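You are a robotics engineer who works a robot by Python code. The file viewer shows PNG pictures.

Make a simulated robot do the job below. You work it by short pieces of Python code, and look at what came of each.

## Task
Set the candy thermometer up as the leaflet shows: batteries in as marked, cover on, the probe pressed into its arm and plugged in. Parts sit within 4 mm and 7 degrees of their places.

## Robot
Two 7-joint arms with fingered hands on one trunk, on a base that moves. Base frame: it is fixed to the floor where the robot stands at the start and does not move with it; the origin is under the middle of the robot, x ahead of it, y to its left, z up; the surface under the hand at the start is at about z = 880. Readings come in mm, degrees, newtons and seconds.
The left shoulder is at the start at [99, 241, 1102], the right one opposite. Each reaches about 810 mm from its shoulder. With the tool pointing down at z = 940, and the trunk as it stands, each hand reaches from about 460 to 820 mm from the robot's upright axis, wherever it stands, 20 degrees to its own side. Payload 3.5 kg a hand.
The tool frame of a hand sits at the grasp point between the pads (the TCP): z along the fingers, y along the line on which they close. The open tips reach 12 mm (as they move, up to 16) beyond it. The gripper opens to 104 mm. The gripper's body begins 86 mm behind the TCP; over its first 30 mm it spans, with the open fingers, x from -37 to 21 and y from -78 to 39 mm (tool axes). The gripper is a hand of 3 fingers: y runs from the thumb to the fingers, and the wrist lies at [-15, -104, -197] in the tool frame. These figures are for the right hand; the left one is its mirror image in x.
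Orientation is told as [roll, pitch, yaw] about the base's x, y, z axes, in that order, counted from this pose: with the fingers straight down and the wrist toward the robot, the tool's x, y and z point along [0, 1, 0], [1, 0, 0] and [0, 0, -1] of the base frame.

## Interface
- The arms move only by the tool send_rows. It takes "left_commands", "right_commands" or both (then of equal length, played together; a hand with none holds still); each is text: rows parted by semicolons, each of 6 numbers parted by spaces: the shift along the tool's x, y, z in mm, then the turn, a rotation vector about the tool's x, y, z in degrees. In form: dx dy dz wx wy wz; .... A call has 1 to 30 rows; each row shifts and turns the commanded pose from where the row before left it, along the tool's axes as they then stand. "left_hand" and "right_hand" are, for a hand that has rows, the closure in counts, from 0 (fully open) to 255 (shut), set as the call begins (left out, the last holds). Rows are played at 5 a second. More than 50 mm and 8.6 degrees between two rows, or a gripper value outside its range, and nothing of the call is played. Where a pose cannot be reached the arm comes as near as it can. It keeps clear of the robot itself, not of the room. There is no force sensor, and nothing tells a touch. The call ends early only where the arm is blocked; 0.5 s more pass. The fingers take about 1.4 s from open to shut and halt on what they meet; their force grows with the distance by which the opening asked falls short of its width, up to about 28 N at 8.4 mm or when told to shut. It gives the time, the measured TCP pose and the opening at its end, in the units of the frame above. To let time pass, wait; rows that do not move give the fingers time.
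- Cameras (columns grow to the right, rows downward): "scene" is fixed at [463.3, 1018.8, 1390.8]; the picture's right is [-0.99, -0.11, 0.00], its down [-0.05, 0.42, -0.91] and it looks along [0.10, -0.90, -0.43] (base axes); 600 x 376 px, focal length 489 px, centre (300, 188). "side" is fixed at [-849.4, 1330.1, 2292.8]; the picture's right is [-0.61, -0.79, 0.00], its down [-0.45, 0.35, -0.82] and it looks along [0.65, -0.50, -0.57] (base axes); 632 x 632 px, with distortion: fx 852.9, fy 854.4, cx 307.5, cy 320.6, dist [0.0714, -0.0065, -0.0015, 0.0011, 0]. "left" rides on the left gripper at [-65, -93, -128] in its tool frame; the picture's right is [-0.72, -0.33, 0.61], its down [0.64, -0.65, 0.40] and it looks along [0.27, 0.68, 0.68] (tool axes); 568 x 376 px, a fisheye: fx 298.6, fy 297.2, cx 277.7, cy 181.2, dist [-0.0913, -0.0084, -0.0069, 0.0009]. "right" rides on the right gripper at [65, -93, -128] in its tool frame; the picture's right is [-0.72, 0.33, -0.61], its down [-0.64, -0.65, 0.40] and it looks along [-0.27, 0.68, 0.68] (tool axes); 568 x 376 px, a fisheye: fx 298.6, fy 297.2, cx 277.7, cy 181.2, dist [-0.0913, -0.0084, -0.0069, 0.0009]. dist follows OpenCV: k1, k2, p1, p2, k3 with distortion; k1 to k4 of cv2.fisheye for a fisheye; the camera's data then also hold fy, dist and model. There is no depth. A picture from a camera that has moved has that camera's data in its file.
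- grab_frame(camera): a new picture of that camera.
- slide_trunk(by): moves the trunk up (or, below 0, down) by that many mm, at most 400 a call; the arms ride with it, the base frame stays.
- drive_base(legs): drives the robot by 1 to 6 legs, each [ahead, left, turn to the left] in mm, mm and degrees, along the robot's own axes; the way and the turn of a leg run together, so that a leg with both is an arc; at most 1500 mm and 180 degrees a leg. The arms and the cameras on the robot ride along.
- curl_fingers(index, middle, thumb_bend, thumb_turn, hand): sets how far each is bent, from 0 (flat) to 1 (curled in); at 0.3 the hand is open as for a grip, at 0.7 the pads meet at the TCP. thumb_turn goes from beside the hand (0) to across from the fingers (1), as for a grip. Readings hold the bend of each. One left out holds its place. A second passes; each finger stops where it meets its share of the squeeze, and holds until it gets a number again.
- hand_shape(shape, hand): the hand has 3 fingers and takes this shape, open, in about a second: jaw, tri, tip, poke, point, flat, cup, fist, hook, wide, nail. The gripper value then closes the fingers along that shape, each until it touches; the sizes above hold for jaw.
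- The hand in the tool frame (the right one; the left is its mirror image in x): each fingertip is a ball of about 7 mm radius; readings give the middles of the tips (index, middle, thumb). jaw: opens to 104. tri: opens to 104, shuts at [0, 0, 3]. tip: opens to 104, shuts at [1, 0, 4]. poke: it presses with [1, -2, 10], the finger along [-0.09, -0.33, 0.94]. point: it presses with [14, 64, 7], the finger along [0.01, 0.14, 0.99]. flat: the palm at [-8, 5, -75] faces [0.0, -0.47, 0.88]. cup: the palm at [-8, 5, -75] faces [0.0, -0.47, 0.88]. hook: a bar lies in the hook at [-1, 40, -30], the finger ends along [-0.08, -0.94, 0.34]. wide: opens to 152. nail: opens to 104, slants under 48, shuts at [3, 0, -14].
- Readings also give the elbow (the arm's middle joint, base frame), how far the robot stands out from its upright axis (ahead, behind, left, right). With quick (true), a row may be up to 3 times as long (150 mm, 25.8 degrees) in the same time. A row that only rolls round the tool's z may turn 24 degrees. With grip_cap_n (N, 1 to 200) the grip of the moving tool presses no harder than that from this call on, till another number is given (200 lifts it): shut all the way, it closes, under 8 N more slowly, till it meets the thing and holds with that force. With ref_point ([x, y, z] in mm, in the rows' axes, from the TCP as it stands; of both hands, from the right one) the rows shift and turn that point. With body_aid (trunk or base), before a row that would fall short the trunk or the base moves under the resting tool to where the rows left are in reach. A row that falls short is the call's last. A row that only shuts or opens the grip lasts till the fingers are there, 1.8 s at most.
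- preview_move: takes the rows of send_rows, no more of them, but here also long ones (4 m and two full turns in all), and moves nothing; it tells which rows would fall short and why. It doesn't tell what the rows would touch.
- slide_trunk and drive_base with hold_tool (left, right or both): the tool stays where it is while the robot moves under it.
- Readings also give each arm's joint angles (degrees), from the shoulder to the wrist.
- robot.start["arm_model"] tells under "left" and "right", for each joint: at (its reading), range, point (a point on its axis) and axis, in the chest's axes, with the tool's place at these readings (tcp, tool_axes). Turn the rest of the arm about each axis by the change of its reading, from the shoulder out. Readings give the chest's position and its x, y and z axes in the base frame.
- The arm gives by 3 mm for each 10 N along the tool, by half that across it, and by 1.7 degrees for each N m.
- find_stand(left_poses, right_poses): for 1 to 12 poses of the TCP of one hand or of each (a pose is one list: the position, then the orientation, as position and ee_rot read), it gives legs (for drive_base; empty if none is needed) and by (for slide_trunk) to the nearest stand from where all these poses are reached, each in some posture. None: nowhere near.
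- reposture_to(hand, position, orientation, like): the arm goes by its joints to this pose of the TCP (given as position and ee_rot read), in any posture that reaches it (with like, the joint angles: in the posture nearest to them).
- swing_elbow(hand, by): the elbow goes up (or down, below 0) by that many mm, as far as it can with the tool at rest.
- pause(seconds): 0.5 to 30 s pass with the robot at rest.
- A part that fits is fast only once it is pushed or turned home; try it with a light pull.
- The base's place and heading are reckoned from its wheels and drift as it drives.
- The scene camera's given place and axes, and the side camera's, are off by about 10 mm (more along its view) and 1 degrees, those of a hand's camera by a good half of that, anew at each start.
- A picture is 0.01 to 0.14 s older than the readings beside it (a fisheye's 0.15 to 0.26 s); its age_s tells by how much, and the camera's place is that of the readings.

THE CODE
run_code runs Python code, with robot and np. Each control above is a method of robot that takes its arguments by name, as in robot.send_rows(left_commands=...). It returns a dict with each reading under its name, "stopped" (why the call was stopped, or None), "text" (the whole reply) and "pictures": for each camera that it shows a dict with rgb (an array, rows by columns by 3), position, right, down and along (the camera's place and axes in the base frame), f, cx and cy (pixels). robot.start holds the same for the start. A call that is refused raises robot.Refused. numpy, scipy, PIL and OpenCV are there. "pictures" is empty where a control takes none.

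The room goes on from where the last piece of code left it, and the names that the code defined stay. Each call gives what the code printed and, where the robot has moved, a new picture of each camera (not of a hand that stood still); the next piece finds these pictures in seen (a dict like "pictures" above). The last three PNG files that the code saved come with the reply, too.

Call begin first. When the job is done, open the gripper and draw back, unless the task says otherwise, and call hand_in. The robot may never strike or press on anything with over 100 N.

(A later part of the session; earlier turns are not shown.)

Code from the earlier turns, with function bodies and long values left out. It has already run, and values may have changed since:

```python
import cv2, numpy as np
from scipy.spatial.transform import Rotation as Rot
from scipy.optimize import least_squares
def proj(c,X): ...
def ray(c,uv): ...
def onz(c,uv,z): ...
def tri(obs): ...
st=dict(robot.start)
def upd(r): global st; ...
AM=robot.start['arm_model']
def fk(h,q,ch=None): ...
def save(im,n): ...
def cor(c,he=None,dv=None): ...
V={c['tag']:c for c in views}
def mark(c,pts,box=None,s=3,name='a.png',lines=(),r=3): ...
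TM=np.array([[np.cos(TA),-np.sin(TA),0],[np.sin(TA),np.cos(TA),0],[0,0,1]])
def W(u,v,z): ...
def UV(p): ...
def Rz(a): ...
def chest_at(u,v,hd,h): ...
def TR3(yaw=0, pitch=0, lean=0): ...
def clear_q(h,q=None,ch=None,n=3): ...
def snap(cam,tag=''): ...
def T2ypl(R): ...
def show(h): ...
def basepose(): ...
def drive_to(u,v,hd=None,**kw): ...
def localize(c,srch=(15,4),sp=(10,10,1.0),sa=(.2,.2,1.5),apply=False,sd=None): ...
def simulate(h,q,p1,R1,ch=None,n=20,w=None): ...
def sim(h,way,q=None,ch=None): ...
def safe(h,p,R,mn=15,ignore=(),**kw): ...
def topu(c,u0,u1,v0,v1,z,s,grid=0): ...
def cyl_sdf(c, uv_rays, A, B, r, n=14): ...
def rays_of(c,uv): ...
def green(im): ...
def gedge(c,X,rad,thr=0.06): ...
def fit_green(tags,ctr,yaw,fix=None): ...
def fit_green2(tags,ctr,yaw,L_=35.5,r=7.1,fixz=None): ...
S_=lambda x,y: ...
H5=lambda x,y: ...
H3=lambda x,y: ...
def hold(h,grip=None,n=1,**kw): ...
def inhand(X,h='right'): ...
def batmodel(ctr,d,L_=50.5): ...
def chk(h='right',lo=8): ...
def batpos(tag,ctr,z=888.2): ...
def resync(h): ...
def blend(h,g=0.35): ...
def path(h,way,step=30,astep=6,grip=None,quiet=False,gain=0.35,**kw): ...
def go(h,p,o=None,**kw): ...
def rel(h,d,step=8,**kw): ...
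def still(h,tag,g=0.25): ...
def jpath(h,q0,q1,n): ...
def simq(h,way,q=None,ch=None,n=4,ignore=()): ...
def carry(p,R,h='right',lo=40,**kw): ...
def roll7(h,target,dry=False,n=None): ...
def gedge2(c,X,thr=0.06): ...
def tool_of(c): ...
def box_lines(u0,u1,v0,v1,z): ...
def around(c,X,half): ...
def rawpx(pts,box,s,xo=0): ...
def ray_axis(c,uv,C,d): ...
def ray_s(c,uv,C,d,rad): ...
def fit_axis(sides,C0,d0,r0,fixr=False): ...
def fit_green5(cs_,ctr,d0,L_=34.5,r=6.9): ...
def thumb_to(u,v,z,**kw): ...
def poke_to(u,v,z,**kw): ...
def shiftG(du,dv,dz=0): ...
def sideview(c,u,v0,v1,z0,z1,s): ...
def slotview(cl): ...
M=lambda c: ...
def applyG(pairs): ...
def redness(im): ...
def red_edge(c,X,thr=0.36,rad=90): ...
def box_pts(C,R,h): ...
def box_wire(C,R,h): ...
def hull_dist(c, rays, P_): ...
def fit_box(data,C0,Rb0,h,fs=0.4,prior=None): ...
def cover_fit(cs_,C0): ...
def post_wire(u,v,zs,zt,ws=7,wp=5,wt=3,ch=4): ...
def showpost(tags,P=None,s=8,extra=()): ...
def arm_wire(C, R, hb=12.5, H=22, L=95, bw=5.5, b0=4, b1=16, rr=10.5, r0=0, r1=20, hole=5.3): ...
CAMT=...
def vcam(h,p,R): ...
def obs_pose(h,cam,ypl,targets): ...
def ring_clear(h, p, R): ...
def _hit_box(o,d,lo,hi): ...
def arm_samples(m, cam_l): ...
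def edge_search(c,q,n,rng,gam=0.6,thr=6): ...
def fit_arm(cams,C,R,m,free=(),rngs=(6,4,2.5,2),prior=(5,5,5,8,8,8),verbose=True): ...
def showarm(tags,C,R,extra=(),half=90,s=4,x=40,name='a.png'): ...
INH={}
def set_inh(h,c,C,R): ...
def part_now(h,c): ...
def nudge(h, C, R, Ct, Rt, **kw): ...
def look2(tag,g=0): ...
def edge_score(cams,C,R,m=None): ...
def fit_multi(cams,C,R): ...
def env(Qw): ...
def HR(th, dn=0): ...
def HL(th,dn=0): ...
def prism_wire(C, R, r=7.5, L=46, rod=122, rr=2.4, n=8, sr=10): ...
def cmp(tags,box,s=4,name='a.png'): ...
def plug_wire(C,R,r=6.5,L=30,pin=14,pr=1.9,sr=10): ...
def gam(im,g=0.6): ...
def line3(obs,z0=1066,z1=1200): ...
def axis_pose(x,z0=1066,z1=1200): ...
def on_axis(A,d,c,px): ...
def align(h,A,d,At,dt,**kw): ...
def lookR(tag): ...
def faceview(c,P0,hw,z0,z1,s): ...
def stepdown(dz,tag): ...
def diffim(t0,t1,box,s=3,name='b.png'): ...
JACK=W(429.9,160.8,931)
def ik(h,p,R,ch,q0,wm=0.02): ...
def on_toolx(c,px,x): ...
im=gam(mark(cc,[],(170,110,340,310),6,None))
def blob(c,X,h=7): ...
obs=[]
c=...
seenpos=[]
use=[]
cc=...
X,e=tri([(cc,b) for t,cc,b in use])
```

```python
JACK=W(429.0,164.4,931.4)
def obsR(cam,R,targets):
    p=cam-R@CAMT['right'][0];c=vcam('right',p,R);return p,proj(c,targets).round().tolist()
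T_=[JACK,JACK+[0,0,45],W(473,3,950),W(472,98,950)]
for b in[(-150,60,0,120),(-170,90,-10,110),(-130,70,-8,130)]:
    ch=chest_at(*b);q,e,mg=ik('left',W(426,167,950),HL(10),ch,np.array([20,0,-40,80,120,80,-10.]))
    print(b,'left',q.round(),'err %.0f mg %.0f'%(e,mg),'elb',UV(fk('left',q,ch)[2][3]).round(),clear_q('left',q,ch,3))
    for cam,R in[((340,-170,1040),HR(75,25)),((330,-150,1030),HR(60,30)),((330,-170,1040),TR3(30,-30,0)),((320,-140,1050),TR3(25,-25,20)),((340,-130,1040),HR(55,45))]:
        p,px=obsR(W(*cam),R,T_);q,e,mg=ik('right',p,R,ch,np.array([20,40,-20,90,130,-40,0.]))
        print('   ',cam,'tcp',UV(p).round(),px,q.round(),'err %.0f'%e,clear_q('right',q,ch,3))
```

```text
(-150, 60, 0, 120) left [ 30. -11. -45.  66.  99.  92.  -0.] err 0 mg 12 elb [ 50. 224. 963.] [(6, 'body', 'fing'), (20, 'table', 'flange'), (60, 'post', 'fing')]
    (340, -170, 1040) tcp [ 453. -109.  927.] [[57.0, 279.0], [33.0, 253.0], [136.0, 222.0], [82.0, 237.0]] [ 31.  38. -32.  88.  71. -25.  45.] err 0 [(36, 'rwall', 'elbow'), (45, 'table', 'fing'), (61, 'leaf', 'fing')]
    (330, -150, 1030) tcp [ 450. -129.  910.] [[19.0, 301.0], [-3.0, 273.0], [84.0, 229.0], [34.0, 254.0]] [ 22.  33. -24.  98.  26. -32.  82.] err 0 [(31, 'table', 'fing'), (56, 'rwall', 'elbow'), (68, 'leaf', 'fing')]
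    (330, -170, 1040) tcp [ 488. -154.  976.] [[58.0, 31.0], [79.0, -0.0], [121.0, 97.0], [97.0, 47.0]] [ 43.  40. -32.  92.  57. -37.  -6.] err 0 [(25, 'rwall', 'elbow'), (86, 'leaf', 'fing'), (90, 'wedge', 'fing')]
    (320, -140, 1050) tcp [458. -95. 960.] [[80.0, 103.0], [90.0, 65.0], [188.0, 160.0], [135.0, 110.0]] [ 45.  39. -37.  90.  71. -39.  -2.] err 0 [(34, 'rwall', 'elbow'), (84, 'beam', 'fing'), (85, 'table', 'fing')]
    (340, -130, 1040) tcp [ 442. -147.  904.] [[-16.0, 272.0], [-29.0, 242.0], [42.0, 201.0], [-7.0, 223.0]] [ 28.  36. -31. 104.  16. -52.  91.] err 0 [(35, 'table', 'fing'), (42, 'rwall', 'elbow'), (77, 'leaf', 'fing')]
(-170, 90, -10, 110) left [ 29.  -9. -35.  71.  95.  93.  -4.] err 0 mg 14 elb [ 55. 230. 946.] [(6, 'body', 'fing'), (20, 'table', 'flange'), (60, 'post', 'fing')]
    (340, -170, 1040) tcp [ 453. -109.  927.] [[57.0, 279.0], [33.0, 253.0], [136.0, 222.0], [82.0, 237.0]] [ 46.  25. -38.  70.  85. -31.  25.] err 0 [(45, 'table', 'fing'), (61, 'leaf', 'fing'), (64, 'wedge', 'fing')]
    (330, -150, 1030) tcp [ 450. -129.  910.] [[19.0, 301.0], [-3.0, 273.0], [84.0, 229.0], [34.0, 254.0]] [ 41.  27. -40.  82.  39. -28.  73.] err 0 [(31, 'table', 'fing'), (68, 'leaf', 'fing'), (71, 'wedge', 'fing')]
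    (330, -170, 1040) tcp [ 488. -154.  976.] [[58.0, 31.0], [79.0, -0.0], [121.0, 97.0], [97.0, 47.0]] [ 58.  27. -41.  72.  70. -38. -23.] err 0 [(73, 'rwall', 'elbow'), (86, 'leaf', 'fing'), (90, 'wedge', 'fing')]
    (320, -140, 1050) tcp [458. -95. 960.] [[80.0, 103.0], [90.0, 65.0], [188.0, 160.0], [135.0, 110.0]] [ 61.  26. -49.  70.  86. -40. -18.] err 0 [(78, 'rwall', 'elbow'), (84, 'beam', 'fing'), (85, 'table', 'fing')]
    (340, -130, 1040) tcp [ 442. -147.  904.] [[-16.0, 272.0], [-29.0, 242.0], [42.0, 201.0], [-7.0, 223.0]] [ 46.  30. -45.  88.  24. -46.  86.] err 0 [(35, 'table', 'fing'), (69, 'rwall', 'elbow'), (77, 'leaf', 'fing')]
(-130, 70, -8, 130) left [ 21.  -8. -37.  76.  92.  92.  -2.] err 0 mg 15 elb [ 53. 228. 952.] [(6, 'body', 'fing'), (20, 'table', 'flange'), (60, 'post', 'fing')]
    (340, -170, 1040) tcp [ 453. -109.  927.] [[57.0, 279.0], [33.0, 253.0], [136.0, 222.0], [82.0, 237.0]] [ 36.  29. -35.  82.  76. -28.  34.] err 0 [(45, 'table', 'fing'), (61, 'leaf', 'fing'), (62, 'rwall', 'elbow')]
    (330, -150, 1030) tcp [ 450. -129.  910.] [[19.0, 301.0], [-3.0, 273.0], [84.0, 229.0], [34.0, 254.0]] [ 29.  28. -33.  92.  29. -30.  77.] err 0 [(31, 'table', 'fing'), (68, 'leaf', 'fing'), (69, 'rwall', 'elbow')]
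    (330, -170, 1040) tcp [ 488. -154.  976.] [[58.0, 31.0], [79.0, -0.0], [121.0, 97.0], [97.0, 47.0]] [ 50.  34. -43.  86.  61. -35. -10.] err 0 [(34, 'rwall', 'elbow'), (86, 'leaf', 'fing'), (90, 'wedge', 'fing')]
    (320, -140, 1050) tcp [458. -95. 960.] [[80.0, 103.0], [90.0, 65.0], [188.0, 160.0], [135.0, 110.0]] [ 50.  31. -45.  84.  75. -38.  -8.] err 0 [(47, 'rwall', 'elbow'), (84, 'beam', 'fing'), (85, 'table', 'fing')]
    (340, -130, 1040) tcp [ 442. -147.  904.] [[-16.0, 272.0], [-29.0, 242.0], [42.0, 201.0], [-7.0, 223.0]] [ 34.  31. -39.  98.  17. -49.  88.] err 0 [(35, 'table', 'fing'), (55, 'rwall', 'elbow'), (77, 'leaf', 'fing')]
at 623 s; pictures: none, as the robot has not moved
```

```python
r=drive_to(-170,243,hold_tool='left');print(r['stopped']);resync('left');resync('right');show('left');show('right');chk('left',6)
print('left');q=sim('left',[(W(405,215,1060),TR3(-80,-10,-30)),(W(405,210,1060),HL(-70)),(W(405,210,1060),HL(-45))])
q=sim('left',[(W(405,210,1060),HL(-70)),(W(405,210,1060),HL(-45))])
print('right');qr=sim('right',[(W(300,0,1110),TR3(35,-20,0))])
for b in[(-170,90,-10,115)]:
    ch=chest_at(*b);print(clear_q('right',qr,ch,3),UV(fk('right',qr,ch)[0]).round())
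    sim('left',[(W(405,210,1060),HL(-45)),(W(410,180,1020),HL(10)),(W(426,167,950),HL(10))],q,ch)
print(T2ypl(HL(-70)))
```

```text
base [-176.3  237.2    0.1] [614.0, 240.0, 377.0, 601.0]
None
left uvz [ 400.1  203.6 1060.7] ypl [-54.9 -20.1  -0. ] w 8.0 J [ 60.  16. -57.  79.  60. -46.  -8.] elb [ 121.  542. 1167.] [(88, 'post', 'fing'), (90, 'beam', 'fing'), (143, 'body', 'fing')]
right uvz [ 277.1 -112.  1107.9] ypl [ 0.2 -0.2 89.9] w 41.9 J [  7.  50.   3.  76. 140. -65.  -3.] elb [ -94. -231. 1126.] [(101, 'rwall', 'wrist'), (199, 'beam', 'fing'), (199, 'table', 'flange')]
left
 sim [ 405.  215. 1060.] [ 50.  51. -54. 144. 114. -69.   8.] err 284 elb [  27.  700. 1187.] min (81, 'post', 'fing') end [(365, 'table', 'elbow'), (432, 'body', 'flange')]
 sim [ 405.  210. 1060.] [ 38.  19. -59.  81. 117.  16.  12.] err 0 elb [  42.  554. 1084.] min (103, 'body', 'palm') end [(103, 'body', 'palm'), (126, 'table', 'flange')]
 sim [ 405.  210. 1060.] [ 33.   8. -60.  83. 121.  48.  -2.] err 0 elb [  25.  500. 1061.] min (103, 'body', 'palm') end [(107, 'body', 'palm'), (135, 'table', 'flange')]
 sim [ 405.  210. 1060.] [ 21.  -1. -23.  81.  61. -13.  36.] err 0 elb [ -20.  465. 1038.] min (91, 'post', 'fing') end [(103, 'body', 'palm'), (126, 'table', 'flange')]
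 sim [ 405.  210. 1060.] [  8. -23.  -3.  84.  23.  -3.  36.] err 69 elb [ -83.  361. 1044.] min (87, 'body', 'fing') end [(87, 'body', 'fing'), (111, 'table', 'flange')]
right
 sim [ 300.   -0. 1110.] [ 28.  63. -23. 122.  64. -49.   7.] err 0 elb [ -50. -263. 1193.] min (104, 'rwall', 'wrist') end [(126, 'rwall', 'elbow'), (157, 'beam', 'fing')]
[(-41, 'rwall', 'elbow'), (142, 'table', 'fing'), (263, 'beam', 'fing')] [ 268. -231.  982.]
 sim [ 405.  210. 1060.] [  7. -22.  15. 127.  22. -38.  51.] err 4 elb [-56. 206. 935.] min (-9, 'body', 'fing') end [(107, 'body', 'palm'), (135, 'table', 'flange')]
 sim [ 410.  180. 1020.] [  18.  -23.  -17.   88. -105.  -74.  164.] err 67 elb [ -7. 178. 954.] min (72, 'body', 'fing') end [(72, 'body', 'fing'), (80, 'post', 'fing')]
 sim [426. 167. 950.] [ 24. -18. -21.  69. -99. -83. 172.] err 21 elb [ 26. 196. 954.] min (3, 'body', 'fing') end [(3, 'body', 'fing'), (20, 'table', 'flange')]
[ 20.   0. -90.]
at 628 s; pictures: scene, right, left, side
```

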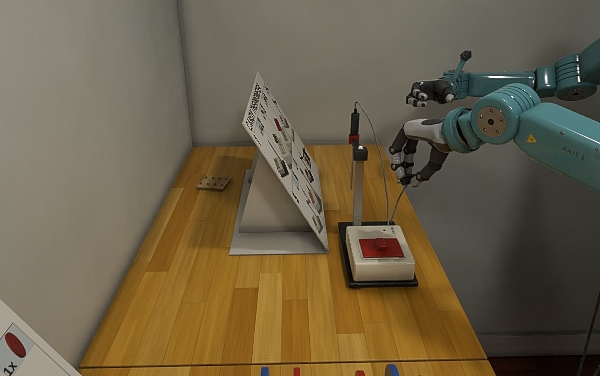

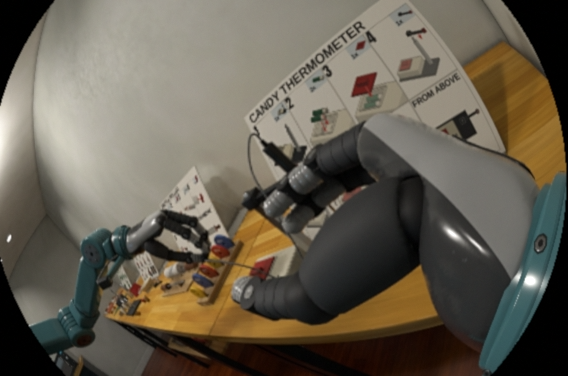

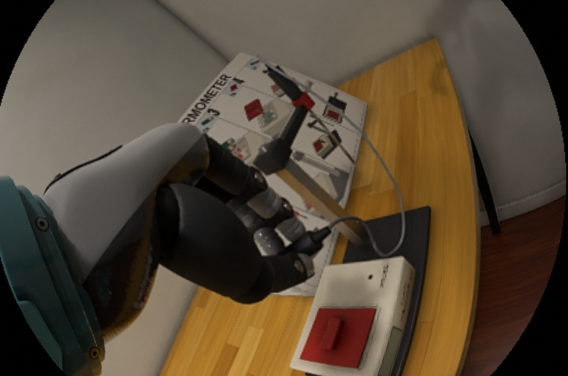

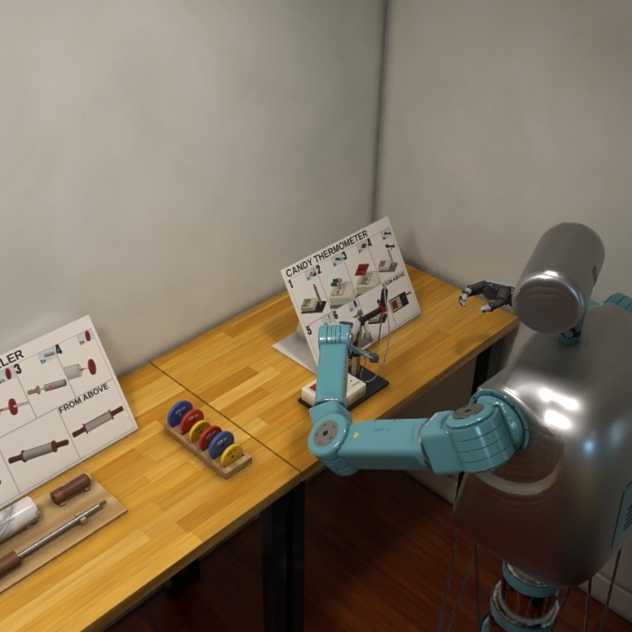

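```python
ql=np.array(st['left_joint angles'],float);P0=W(400,215,1065)
qa=np.array([52,16,-58,80,112,-42,-2.]);qb=np.array([42,14,-59,81,117,0,3.]);
Rs=[fk('left',q)[1] for q in(ql+(qa-ql)*0.5,qa,qb)]+[HL(-50)]
for R in Rs:print(T2ypl(R))
q=sim('left',[(P0,R) for R in Rs])
ch=chest_at(-170,90,-10,115)
q=simulate('left',q,P0,HL(-50),chest_at(-176,237,0,115))[-1][0];print(q.round())
for t in np.linspace(0,1,8)[1:]:q=simulate('left',q,P0,HL(-50),chest_at(-176+6*t,237-147*t,-10*t,115),n=3)[-1][0]
print(q.round())
sim('left',[(W(405,190,1040),HL(-20)),(W(410,175,1010),HL(10)),(W(426,167,950),HL(10))],q,ch)
print('right')
for p,R in[(W(300,20,1050),HR(80)),(W(320,40,1040),HR(70,10)),(W(300,0,1020),TR3(30,-30,30))]:
    qr=sim('right',[(p,R)]);print('     after the drive',clear_q('right',qr,ch,3),UV(fk('right',qr,ch)[0]).round())
```

```text
[-47.1 -19.6 -32.7]
[-40.1 -13.6 -64.6]
[  1.3  -8.9 -86.2]
[ 40.   0. -90.]
 sim [ 400.  215. 1065.] [ 60.  10. -45.  54.  96. -57. -29.] err 0 elb [ 127.  516. 1170.] min (89, 'post', 'fing') end [(102, 'post', 'fing'), (103, 'beam', 'fing')]
 sim [ 400.  215. 1065.] [ 55.   7. -36.  44. 112. -69. -25.] err 83 elb [ 114.  502. 1148.] min (103, 'beam', 'fing') end [(116, 'beam', 'fing'), (116, 'post', 'fing')]
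 sim [ 400.  215. 1065.] [ 32.   8. -28.  69. 111. -29. -10.] err 0 elb [  31.  507. 1066.] min (112, 'body', 'flange') end [(112, 'body', 'flange'), (125, 'table', 'wrist')]
 sim [ 400.  215. 1065.] [ 31.  11. -56.  87. 123.  41.  -6.] err 0 elb [  16.  516. 1058.] min (112, 'body', 'palm') end [(112, 'body', 'palm'), (140, 'table', 'flange')]
[ 38.  15. -55. 107. 143.  53. -27.]
[ 18.  53. -35. 128. 147.  48. -11.]
 sim [ 405.  190. 1040.] [ 23.  22. -44. 118. 123.  81. -22.] err 0 elb [ 49. 392. 947.] min (91, 'body', 'fing') end [(91, 'body', 'fing'), (112, 'beam', 'fing')]
 sim [ 410.  175. 1010.] [ 31.  -2. -44.  86. 103. 103. -15.] err 0 elb [ 73. 263. 952.] min (64, 'body', 'fing') end [(64, 'body', 'fing'), (78, 'post', 'fing')]
 sim [426. 167. 950.] [ 33.  -4. -44.  69. 104. 100.  -1.] err 0 elb [ 75. 247. 957.] min (6, 'body', 'fing') end [(6, 'body', 'fing'), (20, 'table', 'flange')]
right
 sim [ 300.   20. 1050.] [  1.  36.  -6.  94. 129. -36.  -4.] err 0 elb [-114. -175. 1070.] min (108, 'rwall', 'wrist') end [(117, 'beam', 'fing'), (141, 'table', 'palm')]
     after the drive [(41, 'table', 'fing'), (50, 'rwall', 'wrist'), (219, 'wedge', 'fing')] [ 267. -211.  923.]
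 sim [ 320.   40. 1040.] [  6.  48. -25. 104. 114.  -6.  14.] err 0 elb [ -99. -218. 1109.] min (104, 'beam', 'fing') end [(104, 'beam', 'fing'), (146, 'post', 'fing')]
     after the drive [(13, 'rwall', 'elbow'), (29, 'table', 'fing'), (206, 'wedge', 'fing')] [ 290. -195.  911.]
 sim [ 300.   -0. 1020.] [ 12.  44.  -9.  93. 107. -51. -41.] err 0 elb [ -72. -206. 1104.] min (105, 'rwall', 'wrist') end [(120, 'beam', 'fing'), (149, 'table', 'fing')]
     after the drive [(15, 'rwall', 'wrist'), (58, 'table', 'fing'), (230, 'wedge', 'fing')] [ 262. -230.  893.]
at 628 s; pictures: none, as the robot has not moved
```

```python
way=[(W(370,225,1075),Rs[0]),(W(345,230,1080),Rs[1]),(W(385,220,1075),Rs[2]),(W(400,215,1070),HL(-50))]
q=sim('left',way)
for p,R in way:
    carry(p,R,h='left',lo=6,step=10,astep=4)
c=still('left','u0');localize(c,srch=(12,4),sp=(8,8,1),sa=(.2,.2,1.5))
cmp(['o14','u0'],(245,190,345,290),6,'b.png')
```

```text
sim [ 370.  225. 1075.] [ 56.  17. -46.  69.  93. -55. -20.] err 0 elb [ 111.  550. 1155.] min (90, 'post', 'fing') end [(125, 'post', 'fing'), (127, 'beam', 'fing')]
 sim [ 345.  230. 1080.] [ 53.  12. -38.  52. 113. -68. -21.] err 0 elb [ 106.  528. 1141.] min (126, 'post', 'fing') end [(137, 'post', 'fing'), (138, 'beam', 'fing')]
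 sim [ 385.  220. 1075.] [ 30.  12. -31.  76. 109. -26.  -4.] err 0 elb [  21.  527. 1062.] min (126, 'body', 'palm') end [(126, 'body', 'palm'), (138, 'table', 'wrist')]
 sim [ 400.  215. 1070.] [ 34.  13. -61.  88. 125.  44.  -4.] err 0 elb [  28.  525. 1066.] min (117, 'body', 'palm') end [(117, 'body', 'palm'), (144, 'table', 'flange')]
left uvz [ 370.8  224.1 1073.1] ypl [-47.1 -19.7 -32.6] w 8.0 J [ 56.  17. -46.  69.  93. -56. -20.] elb [ 110.  547. 1153.] [(124, 'post', 'fing'), (125, 'beam', 'fing'), (153, 'body', 'fing')]
left uvz [ 344.9  229.3 1079.7] ypl [-40.  -13.6 -64.7] w 8.1 J [ 52.  12. -36.  52. 111. -69. -20.] elb [ 103.  525. 1141.] [(137, 'beam', 'fing'), (137, 'post', 'fing'), (150, 'body', 'fing')]
left uvz [ 386.   218.9 1075.7] ypl [  1.3  -9.  -86. ] w 7.9 J [ 30.  11. -30.  76. 108. -26.  -4.] elb [  23.  522. 1059.] [(127, 'body', 'palm'), (139, 'table', 'wrist'), (144, 'beam', 'fing')]
left uvz [ 399.2  215.  1070.1] ypl [ 39.8   0.1 -89.9] w 7.7 J [ 36.  14. -63.  88. 127.  46.  -2.] elb [  34.  529. 1073.] [(118, 'body', 'palm'), (145, 'table', 'flange'), (150, 'beam', 'fing')]
loc n 35 med 0.07 duvz [-0.35 -2.03  0.04] rot [-0.07 -0.04 -0.04]
at 638 s; pictures: scene, left, side, b.png
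```

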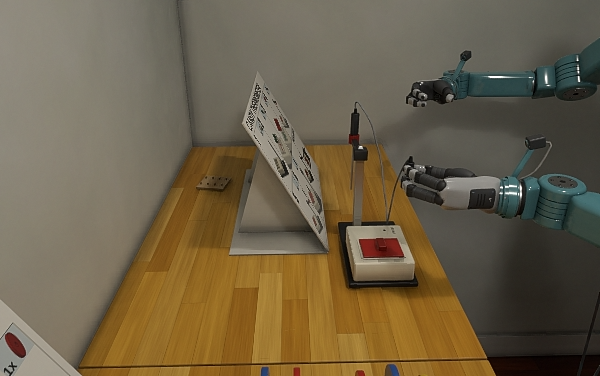

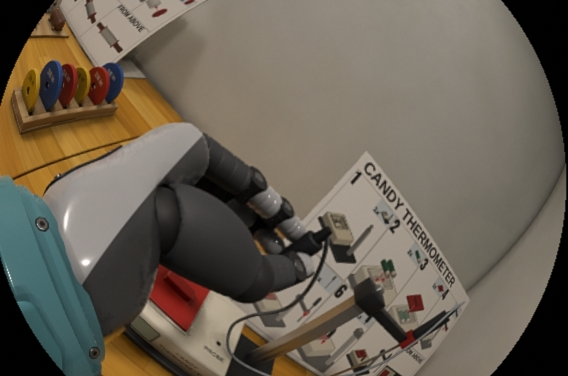

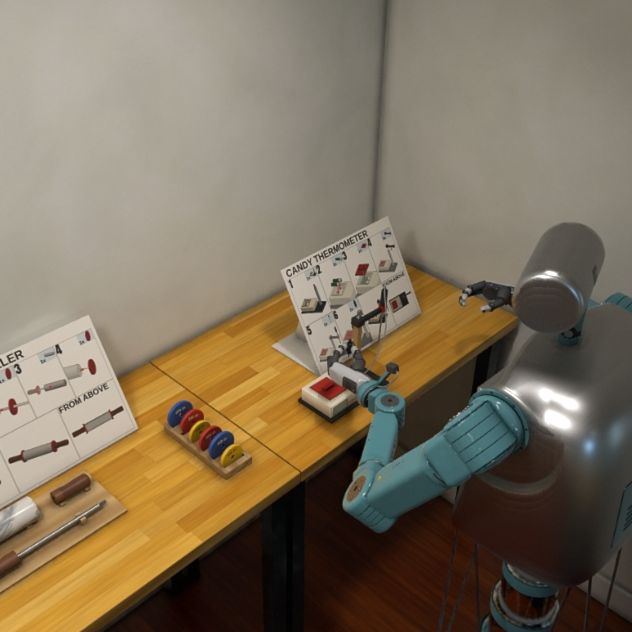

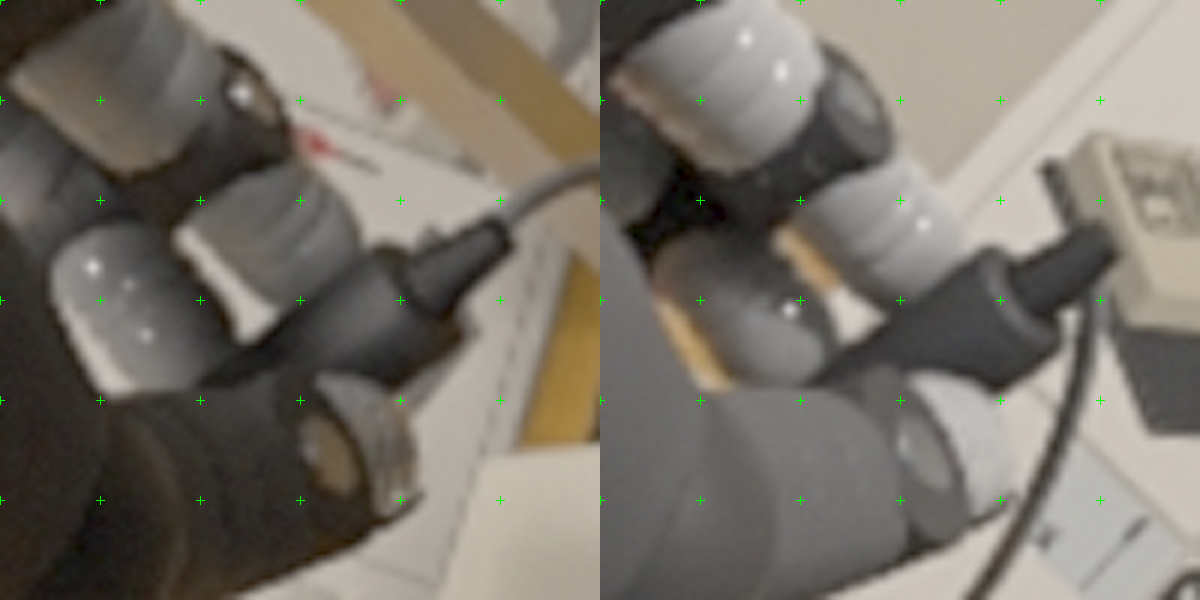

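```python
R=HR(62);p,px=obsR(W(205,25,1125),R,[W(400,215,1045)]);print(UV(p),px)
qr=sim('right',[(p,R)]);ch=chest_at(-170,90,-10,125);print('after the drive',clear_q('right',qr,ch,3),UV(fk('right',qr,ch)[0]).round())
safe('right',p,R,step=20)
d=still('right','u1R');c=snap('left','u1')
localize(c,srch=(6,3),sp=(3,3,1),sa=(.2,.2,.5));localize(d,srch=(6,3),sp=(3,3,1),sa=(.2,.2,.5))
INH['left']=(np.array([16.9,-4,4.]),np.array([[0,0,-1],[0,1,0],[1,0,0.]]))
Cq,Rq=part_now('left',c)
def showplug(tags,C=None,R=None,half=36,s=11,name='a.png',extra=(),wire=True):
    ims=[]
    for t in tags:
        cc=cor(V[t]);bx=around(cc,C+R[:,2]*10,half);print(t,bx)
        ims.append(np.vstack([gam(mark(cc,[],bx,s,None,lines=(plug_wire(C,R)+list(extra)) if w else ())) for w in((0,1) if wire else (0,))]))
    save(np.hstack(ims),name)
showplug(['u1','u1R'],Cq,Rq,half=36,s=9)
```

```text
[ 347.2   94.4 1060. ] [[199.0, 289.0]]
 sim [ 347.2   94.4 1060. ] [ 11.  37. -32. 103. 119.   8.   6.] err 0 elb [ -79. -170. 1073.] min (83, 'beam', 'fing') end [(83, 'beam', 'fing'), (101, 'post', 'fing')]
after the drive [(41, 'table', 'fing'), (57, 'rwall', 'elbow'), (193, 'wedge', 'fing')] [ 327. -146.  943.]
right uvz [ 348.    93.  1059.7] ypl [-27.7   0.1  90. ] w 41.9 J [ 11.  38. -33. 103. 118.   9.   8.] elb [ -78. -173. 1078.] [(82, 'beam', 'fing'), (101, 'post', 'fing'), (148, 'body', 'fing')]
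loc n 34 med 0.06 duvz [-0.43 -2.12  0.1 ] rot [-0.08 -0.03 -0.02]
loc n 27 med 0.10 duvz [ 1.66  1.32 -0.01] rot [-0.07 -0.3   0.29]
u1 (248, 225, 320, 297)
u1R (145, 246, 217, 318)
at 642 s; pictures: scene, right, side, a.png
```

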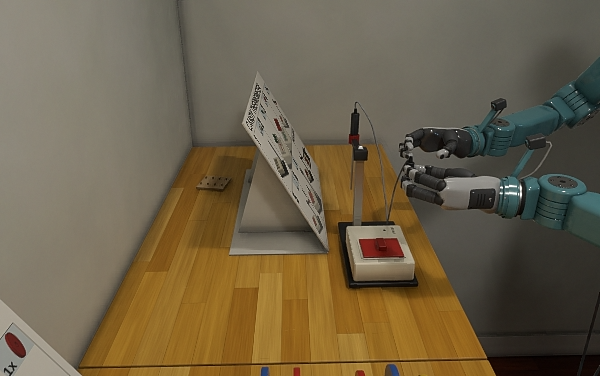

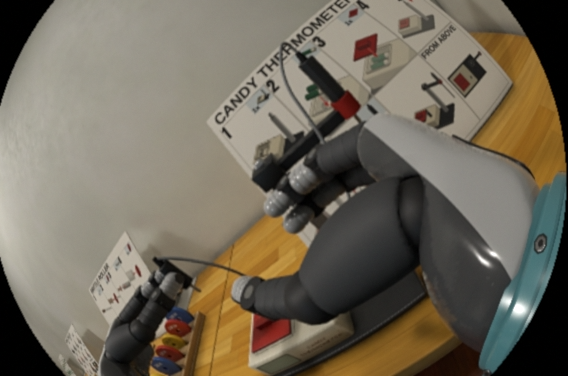

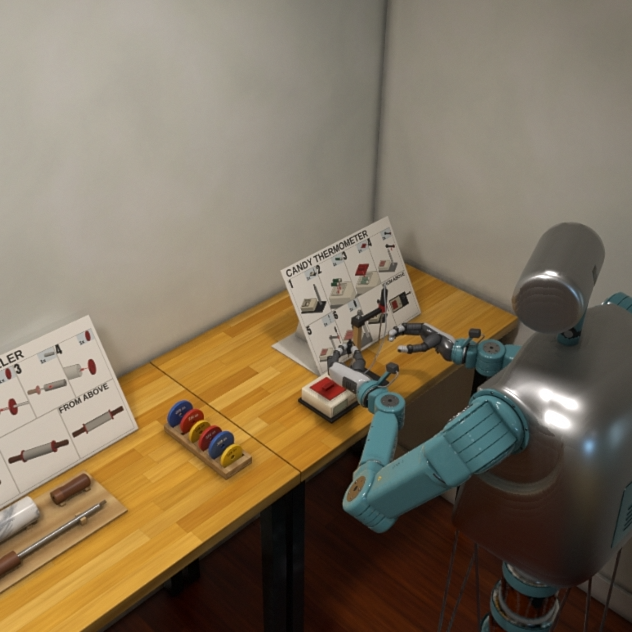

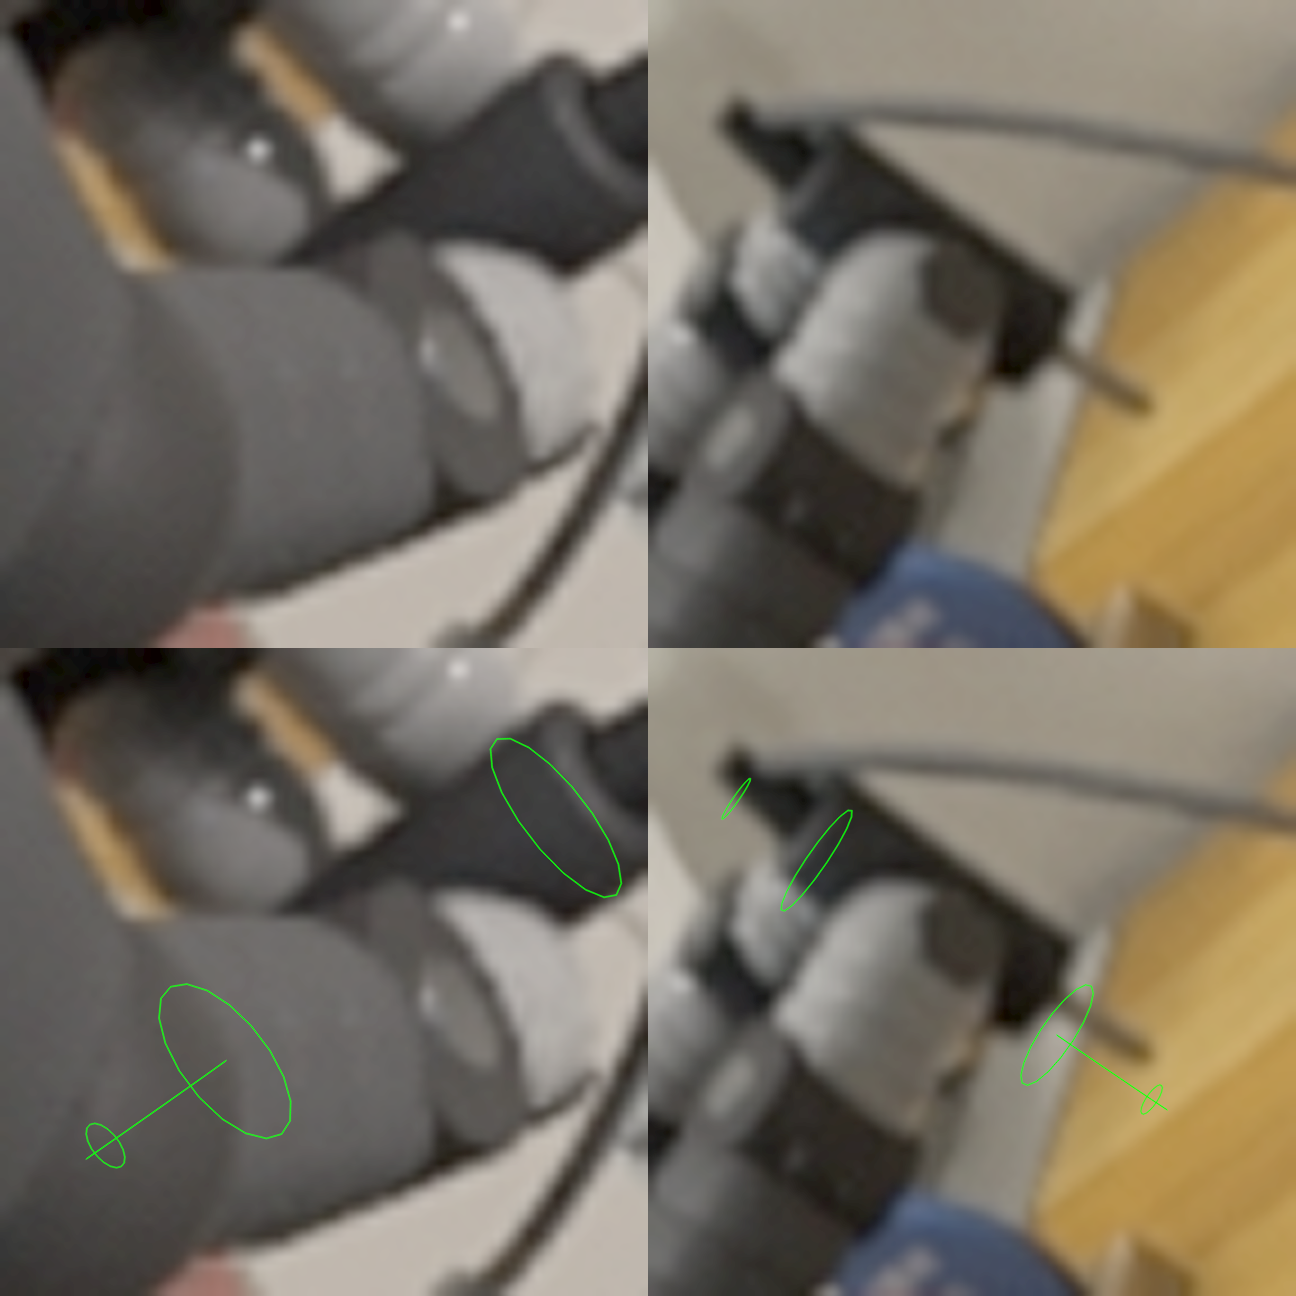

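```python
PM=dict(r=6.5,L=30,pin=14,pr=1.8,sr=10,s0=3.6,s1=2.6)
def plug_samples(m,cl):
    a0=np.arctan2(cl[1],cl[0]);out=[]
    for s in(-1,1):
        a=a0+s*np.arccos(m['r']/np.hypot(cl[0],cl[1]));ca,sa=np.cos(a),np.sin(a)
        for t in np.linspace(0.04,0.96,14):out.append((lambda m,t,ca=ca,sa=sa:[m['r']*ca,m['r']*sa,t*m['L']],t))
        for t in np.linspace(0.35,0.9,4):out.append((lambda m,t,ca=ca,sa=sa:[(m['s0']+t*(m['s1']-m['s0']))*ca,(m['s0']+t*(m['s1']-m['s0']))*sa,m['L']+t*m['sr']],t))
        for t in np.linspace(0.3,0.75,5):out.append((lambda m,t,ca=ca,sa=sa:[m['pr']*ca,m['pr']*sa,-t*m['pin']],t))
    for t in(-1.1,-0.8,-0.55,0.55,0.8,1.1):out.append((lambda m,t:[m['r']*np.cos(a0+t),m['r']*np.sin(a0+t),0],t))
    for t in(-1.3,-1.0,1.0,1.3):out.append((lambda m,t:[-m['r']*np.cos(a0+t),-m['r']*np.sin(a0+t),m['L']],t))
    for t in(-0.6,0,0.6):out.append((lambda m,t:[-m['s1']*np.cos(a0+t),-m['s1']*np.sin(a0+t),m['L']+m['sr']],t))
    return out
def fit_plug(cams,C,R,m=None,rngs=(4,2.5,1.5,1.5),prior=(4,4,4,6,6,0.01),pts=(),free=(),verbose=True):
    m=dict(m or PM)
    for rng in rngs:
        obs=[]
        for c in cams:
            S=plug_samples(m,R.T@(c['position']-C));X=np.array([f(m,t) for f,t in S])@R.T+C;X2=np.array([f(m,t+0.005) for f,t in S])@R.T+C
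            q=proj(c,X);tn=proj(c,X2)-q;tn/=np.linalg.norm(tn,axis=1)[:,None]+1e-9;nn=np.c_[-tn[:,1],tn[:,0]];keep=[];Xl=(X-C)@R
            for i in range(len(S)):
                if c['cam']=='left' and Xl[i,2]<(8 if q[i]@[0.6,0.8]<proj(c,C+R[:,2]*Xl[i,2])[0]@[0.6,0.8] else 23):continue
                r=edge_search(c,q[i],nn[i],min(rng,1.5) if Xl[i,2]<-1 else rng,thr=8)
                if r:keep.append((S[i],q[i]+r[0]*nn[i],nn[i],min(1,r[1]/25)))
            obs.append((c,keep))
        def geo(x):
            mm=dict(m)
            for k,d in zip(free,x[6:]):mm[k]=m[k]+d
            return C+x[:3],R@Rot.from_rotvec(x[3:6],degrees=True).as_matrix(),mm
        def f(x):
            C_,R_,mm=geo(x);o=[]
            for c,keep in obs:
                if not keep:continue
                X=np.array([k[0][0](mm,k[0][1]) for k in keep])@R_.T+C_
                o.append(((proj(c,X)-np.array([k[1] for k in keep]))*np.array([k[2] for k in keep])).sum(1)*np.array([k[3] for k in keep]))
            for c,z,px in pts:o.append(1.5*(proj(c,C_+R_[:,2]*z)[0]-px))
            return np.r_[np.concatenate(o),0.4*x[:6]/np.array(prior),0.3*x[6:]]
        s=least_squares(f,np.zeros(6+len(free)),loss='cauchy',f_scale=max(0.35,rng/5));C,R,m=geo(s.x)
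    if verbose:
        d=UV(R[:,2]);print('plug base',np.array2string(UV(C),precision=2),'tip',np.array2string(UV(C-R[:,2]*m['pin']),precision=2),'tilt u %.1f v %.1f'%(np.degrees(d[0]),np.degrees(d[1])),'n',[len(k) for _,k in obs],'inl',np.mean(np.abs(s.fun)<0.5).round(2),{k:round(m[k],2) for k in free})
    return C,R,m
cL,cR=cor(V['u1']),cor(V['u1R']);tp,tR=tool_of(V['u1'])
pts=[(cR,-14,rawpx([(1153,410)],(145,246,217,318),9,648)[0]),(cR,40,rawpx([(733,113)],(145,246,217,318),9,648)[0])]
Cq,Rq,m_=fit_plug([cL,cR],tp+tR@np.array([14,-4,7.]),Rq,pts=pts,free=('r','L','pr','sr','s0','s1'))
print('in tool',tR.T@(Cq-tp),tR.T@Rq[:,2])
ims=[gam(mark(cL,[],(268,205,340,277),10,None,lines=plug_wire(Cq,Rq))),gam(mark(cR,[],(145,246,217,318),10,None,lines=plug_wire(Cq,Rq)))];save(np.hstack(ims),'a.png')
```

```text
plug base [ 403.84  206.99 1056.13] tip [ 404.51  207.3  1042.15] tilt u -2.7 v -1.2 n [27, 55] inl 0.78 {'r': np.float64(6.31), 'L': np.float64(29.75), 'pr': np.float64(1.39), 'sr': np.float64(10.37), 's0': np.float64(3.53), 's1': np.float64(2.43)}
in tool [13.3 -1.   7. ] [-1.  -0.1 -0. ]
at 642 s; pictures: a.png
```

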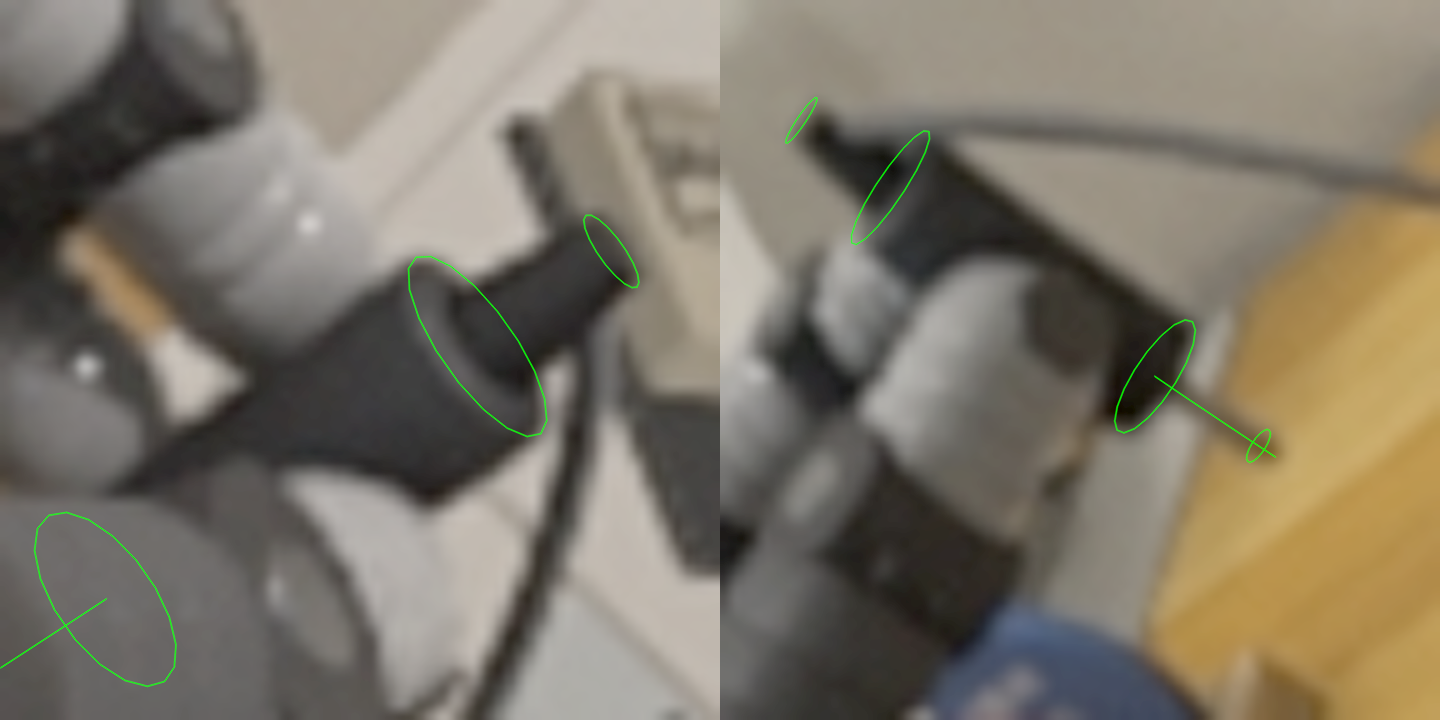

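```python
set_inh('left',V['u1'],Cq,Rq);PM.update(r=6.4,pr=1.6,s1=2.5)
safe('right',W(320,85,1130),HR(62),step=20)
ch=chest_at(-170,90,-10,130);print('after the drive',clear_q('right',None,ch,3),UV(fk('right',st['right_joint angles'],ch)[0]).round())
r=upd(robot.slide_trunk(by=-75,hold_tool='left'));print(r['stopped'],st['chest position']);resync('left');resync('right');show('left');show('right');chk('left',6)
q=np.array(st['right_joint angles']);ch=chest_at(-170,90,-10,130);print('after the drive',clear_q('right',q,ch,3),UV(fk('right',q,ch)[0]).round())
```

```text
right uvz [ 318.5   86.4 1130.4] ypl [-28.2   0.2  89.9] w 41.9 J [ 19.  55. -44. 121. 137.  25.   2.] elb [ -62. -238. 1139.] [(128, 'beam', 'fing'), (140, 'post', 'fing'), (154, 'rwall', 'elbow')]
after the drive [(-10, 'rwall', 'elbow'), (123, 'table', 'fing'), (240, 'beam', 'fing')] [ 301. -149. 1022.]
None [-166.0, 225.1, 1244.7]
left uvz [ 400.8  215.2 1069.5] ypl [ 39.7   0.2 -90. ] w 7.7 J [ 41.  17. -62. 103. 140.  54. -17.] elb [  61.  542. 1011.] [(117, 'body', 'palm'), (144, 'table', 'flange'), (150, 'beam', 'fing')]
right uvz [ 320.6   85.2 1055.6] ypl [-28.2   0.   90.1] w 41.9 J [ 22.  58. -48. 123. 132.  28.   9.] elb [ -50. -243. 1079.] [(110, 'beam', 'fing'), (129, 'post', 'fing'), (144, 'rwall', 'elbow')]
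after the drive [(-21, 'rwall', 'elbow'), (142, 'table', 'fing'), (243, 'beam', 'fing')] [ 295. -150. 1039.]
at 645 s; pictures: scene, right, side
```

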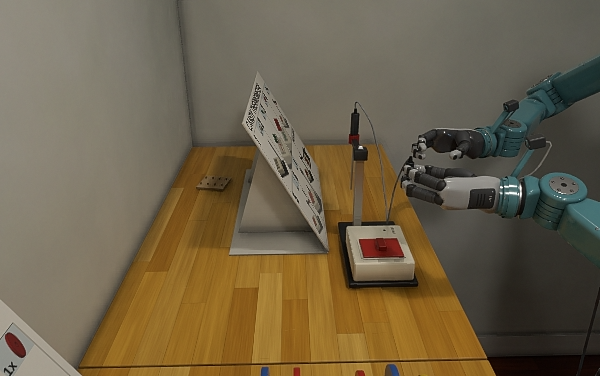

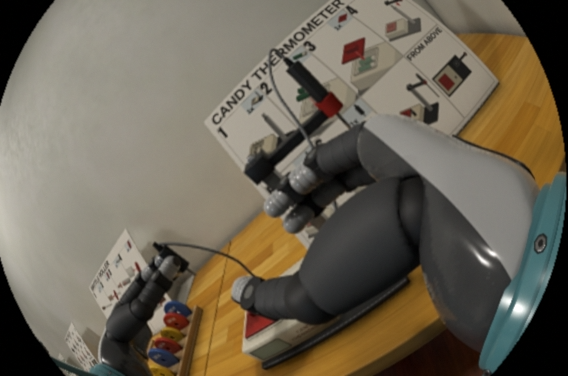

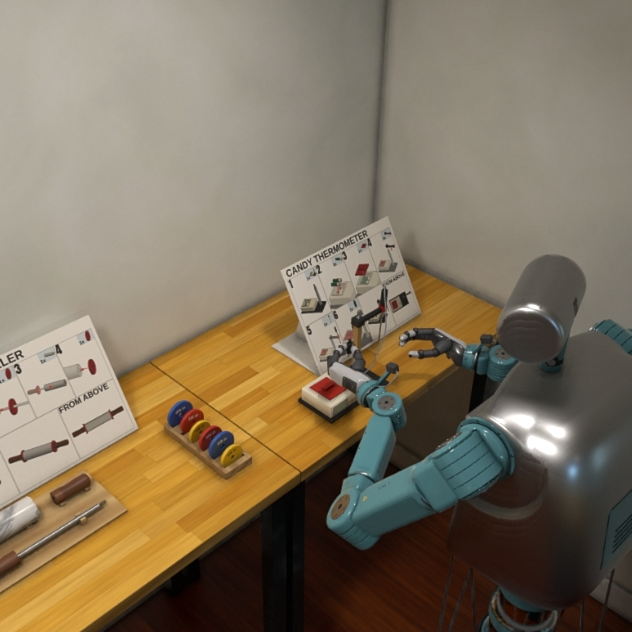

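```python
r=upd(robot.swing_elbow(hand='right',by=-110));print(r['stopped']);show('right')
q=np.array(st['right_joint angles']);ch=chest_at(-170,90,-10,130);print('after the drive',clear_q('right',q,ch,3),UV(fk('right',q,ch)[0]).round())
ql=np.array(st['left_joint angles'],float)
for t in np.linspace(0,1,8)[1:]:ql=simulate('left',ql,W(400,215,1070),HL(-40),chest_at(-176+6*t,237-147*t,-10*t,130),n=3)[-1][0]
print(ql.round());sim('left',[(W(405,190,1040),HL(-20)),(W(410,175,1010),HL(8)),(W(422,165,950),HL(8))],ql,ch);
```

```text
None
right uvz [ 320.2   85.5 1057.3] ypl [-28.1   0.2  90. ] w 41.9 J [  7.  46. -26. 123. 157.  18. -26.] elb [ -85. -207. 1022.] [(110, 'beam', 'fing'), (129, 'post', 'fing'), (149, 'table', 'palm')]
after the drive [(22, 'rwall', 'elbow'), (145, 'table', 'fing'), (242, 'beam', 'fing')] [ 295. -149. 1043.]
[ 25.  49. -46. 127. 141.  65.  -9.]
 sim [ 405.  190. 1040.] [ 27.  27. -51. 115. 125.  85. -15.] err 0 elb [ 67. 409. 977.] min (91, 'body', 'fing') end [(91, 'body', 'fing'), (112, 'beam', 'fing')]
 sim [ 410.  175. 1010.] [ 34.   3. -51.  85. 110. 106. -10.] err 0 elb [ 85. 283. 973.] min (64, 'body', 'fing') end [(64, 'body', 'fing'), (80, 'post', 'fing')]
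 sim [422. 165. 950.] [ 34.  -1. -51.  68. 111. 102.   3.] err 0 elb [ 82. 260. 975.] min (8, 'body', 'fing') end [(8, 'body', 'fing'), (24, 'table', 'flange')]
at 646 s; pictures: scene, side
```

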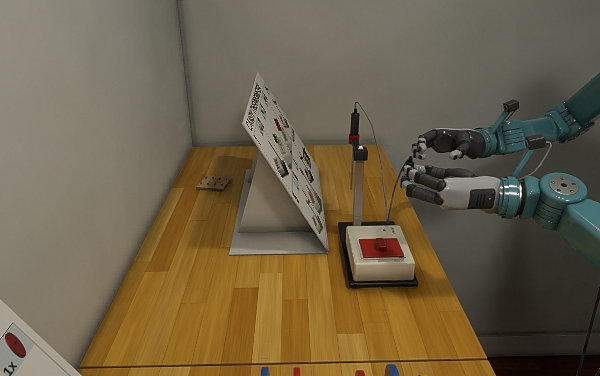

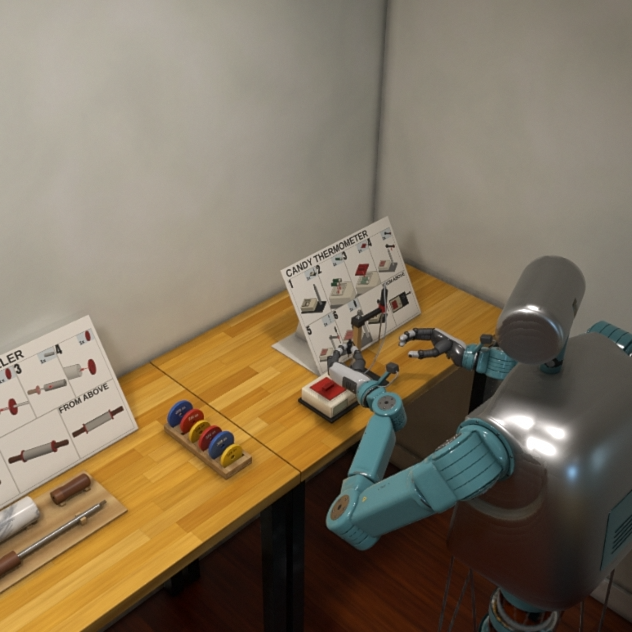

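```python
ch=chest_at(-170,90,-10,130)
for way in[[(W(340,70,1020),HR(85))],[(W(340,70,1020),HR(85)),(W(350,60,990),TR3(30,-25,35))],[(W(340,70,1020),HR(85)),(W(350,70,990),TR3(20,-25,50))]]:
    qr=sim('right',way);print('     after the drive',clear_q('right',qr,ch,3),UV(fk('right',qr,ch)[0]).round())
    for cam,R in[((350,-140,1050),TR3(30,-25,30))]:
        p,px=obsR(W(*cam),R,T_);print('     ',px);sim('right',[(p,R)],qr,ch)
```

```text
sim [ 340.   70. 1020.] [ 24.  51. -37.  97. 161. -21. -21.] err 0 elb [ -34. -225. 1058.] min (77, 'beam', 'fing') end [(77, 'beam', 'fing'), (98, 'post', 'fing')]
     after the drive [(-5, 'rwall', 'elbow'), (97, 'table', 'palm'), (214, 'leaf', 'fing')] [ 311. -168. 1006.]
      [[101.0, 142.0], [106.0, 102.0], [212.0, 196.0], [158.0, 146.0]]
 sim [471.6 -60.9 959.4] [ 71.  14. -62.  37. 126. -47. -51.] err 0 elb [ 111. -256. 1116.] min (-3, 'rwall', 'elbow') end [(62, 'beam', 'fing'), (73, 'leaf', 'fing')]
 sim [ 340.   70. 1020.] [ 24.  51. -37.  97. 161. -21. -21.] err 0 elb [ -34. -225. 1058.] min (77, 'beam', 'fing') end [(77, 'beam', 'fing'), (98, 'post', 'fing')]
 sim [350.  60. 990.] [ 49.  57. -55.  92. 126. -33. -33.] err 0 elb [  20. -239. 1119.] min (62, 'beam', 'fing') end [(64, 'beam', 'fing'), (80, 'post', 'fing')]
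     after the drive [(-28, 'rwall', 'elbow'), (105, 'table', 'fing'), (210, 'beam', 'fing')] [ 319. -180.  976.]
      [[101.0, 142.0], [106.0, 102.0], [212.0, 196.0], [158.0, 146.0]]
 sim [471.6 -60.9 959.4] [ 70.  14. -58.  37. 122. -48. -50.] err 0 elb [ 111. -253. 1113.] min (-24, 'rwall', 'elbow') end [(62, 'beam', 'fing'), (73, 'leaf', 'fing')]
 sim [ 340.   70. 1020.] [ 24.  51. -37.  97. 161. -21. -21.] err 0 elb [ -34. -225. 1058.] min (77, 'beam', 'fing') end [(77, 'beam', 'fing'), (98, 'post', 'fing')]
 sim [350.  70. 990.] [ 41.  53. -48.  89. 137. -33. -36.] err 0 elb [  12. -228. 1092.] min (63, 'beam', 'fing') end [(63, 'beam', 'fing'), (78, 'post', 'fing')]
     after the drive [(-16, 'rwall', 'elbow'), (98, 'table', 'fing'), (208, 'leaf', 'fing')] [ 320. -170.  976.]
      [[101.0, 142.0], [106.0, 102.0], [212.0, 196.0], [158.0, 146.0]]
 sim [471.6 -60.9 959.4] [ 70.  14. -59.  37. 123. -48. -50.] err 0 elb [ 111. -254. 1113.] min (-12, 'rwall', 'elbow') end [(62, 'beam', 'fing'), (73, 'leaf', 'fing')]
at 646 s; pictures: none, as the robot has not moved
```

```python
_env2=env
def env(Qw):
    d=_env2(Qw);Q=Qw@TM
    d['probe']=np.linalg.norm(Q-np.c_[np.full(len(Q),474.),np.full(len(Q),5.),np.clip(Q[:,2],942,1140)],axis=1)-9
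    return d
b=basepose();d=Rz(-b[2])@np.array([-172-b[0],160-b[1],0])
r=upd(robot.drive_base(legs=[[float(d[0]),float(d[1]),0],[0,0,-6]],hold_tool='left'));print(r['stopped'],basepose());resync('left');resync('right');show('left');show('right');chk('left',6)
Ro=TR3(33,-25,30);po,px=obsR(W(345,-150,1050),Ro,T_);print(UV(po),px)
q=sim('right',[(W(340,-70,1020),HR(85)),(W(400,-80,990),Ro),(po,Ro)])
```

```text
None [-171.4  166.6   -5.9]
left uvz [ 400.   213.  1070.5] ypl [ 39.8   0.2 -89.9] w 7.1 J [ 34.  37. -55. 117. 143.  54. -13.] elb [  63.  543. 1027.] [(116, 'body', 'palm'), (145, 'table', 'flange'), (148, 'beam', 'fing')]
right uvz [ 305.5  -42.2 1054.6] ypl [-34.3   0.1  90. ] w 41.9 J [  7.  46. -26. 123. 157.  18. -26.] elb [-132. -288. 1022.] [(97, 'rwall', 'elbow'), (155, 'table', 'fing'), (161, 'beam', 'fing')]
[462.3 -64.6 959.4] [[117.0, 139.0], [122.0, 101.0], [223.0, 192.0], [172.0, 145.0]]
 sim [ 340.  -70. 1020.] [ 34.  50. -43.  86. 161. -33. -18.] err 0 elb [ -49. -312. 1067.] min (71, 'rwall', 'elbow') end [(77, 'rwall', 'elbow'), (98, 'table', 'flange')]
 sim [400. -80. 990.] [ 61.  42. -56.  65. 127. -51. -45.] err 0 elb [  46. -286. 1118.] min (74, 'beam', 'fing') end [(74, 'beam', 'fing'), (81, 'probe', 'fing')]
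 sim [462.3 -64.6 959.4] [ 71.  19. -55.  22. 128. -63. -64.] err 0 elb [ 122. -189. 1136.] min (56, 'probe', 'fing') end [(56, 'probe', 'fing'), (62, 'beam', 'fing')]
at 650 s; pictures: scene, right, side
```

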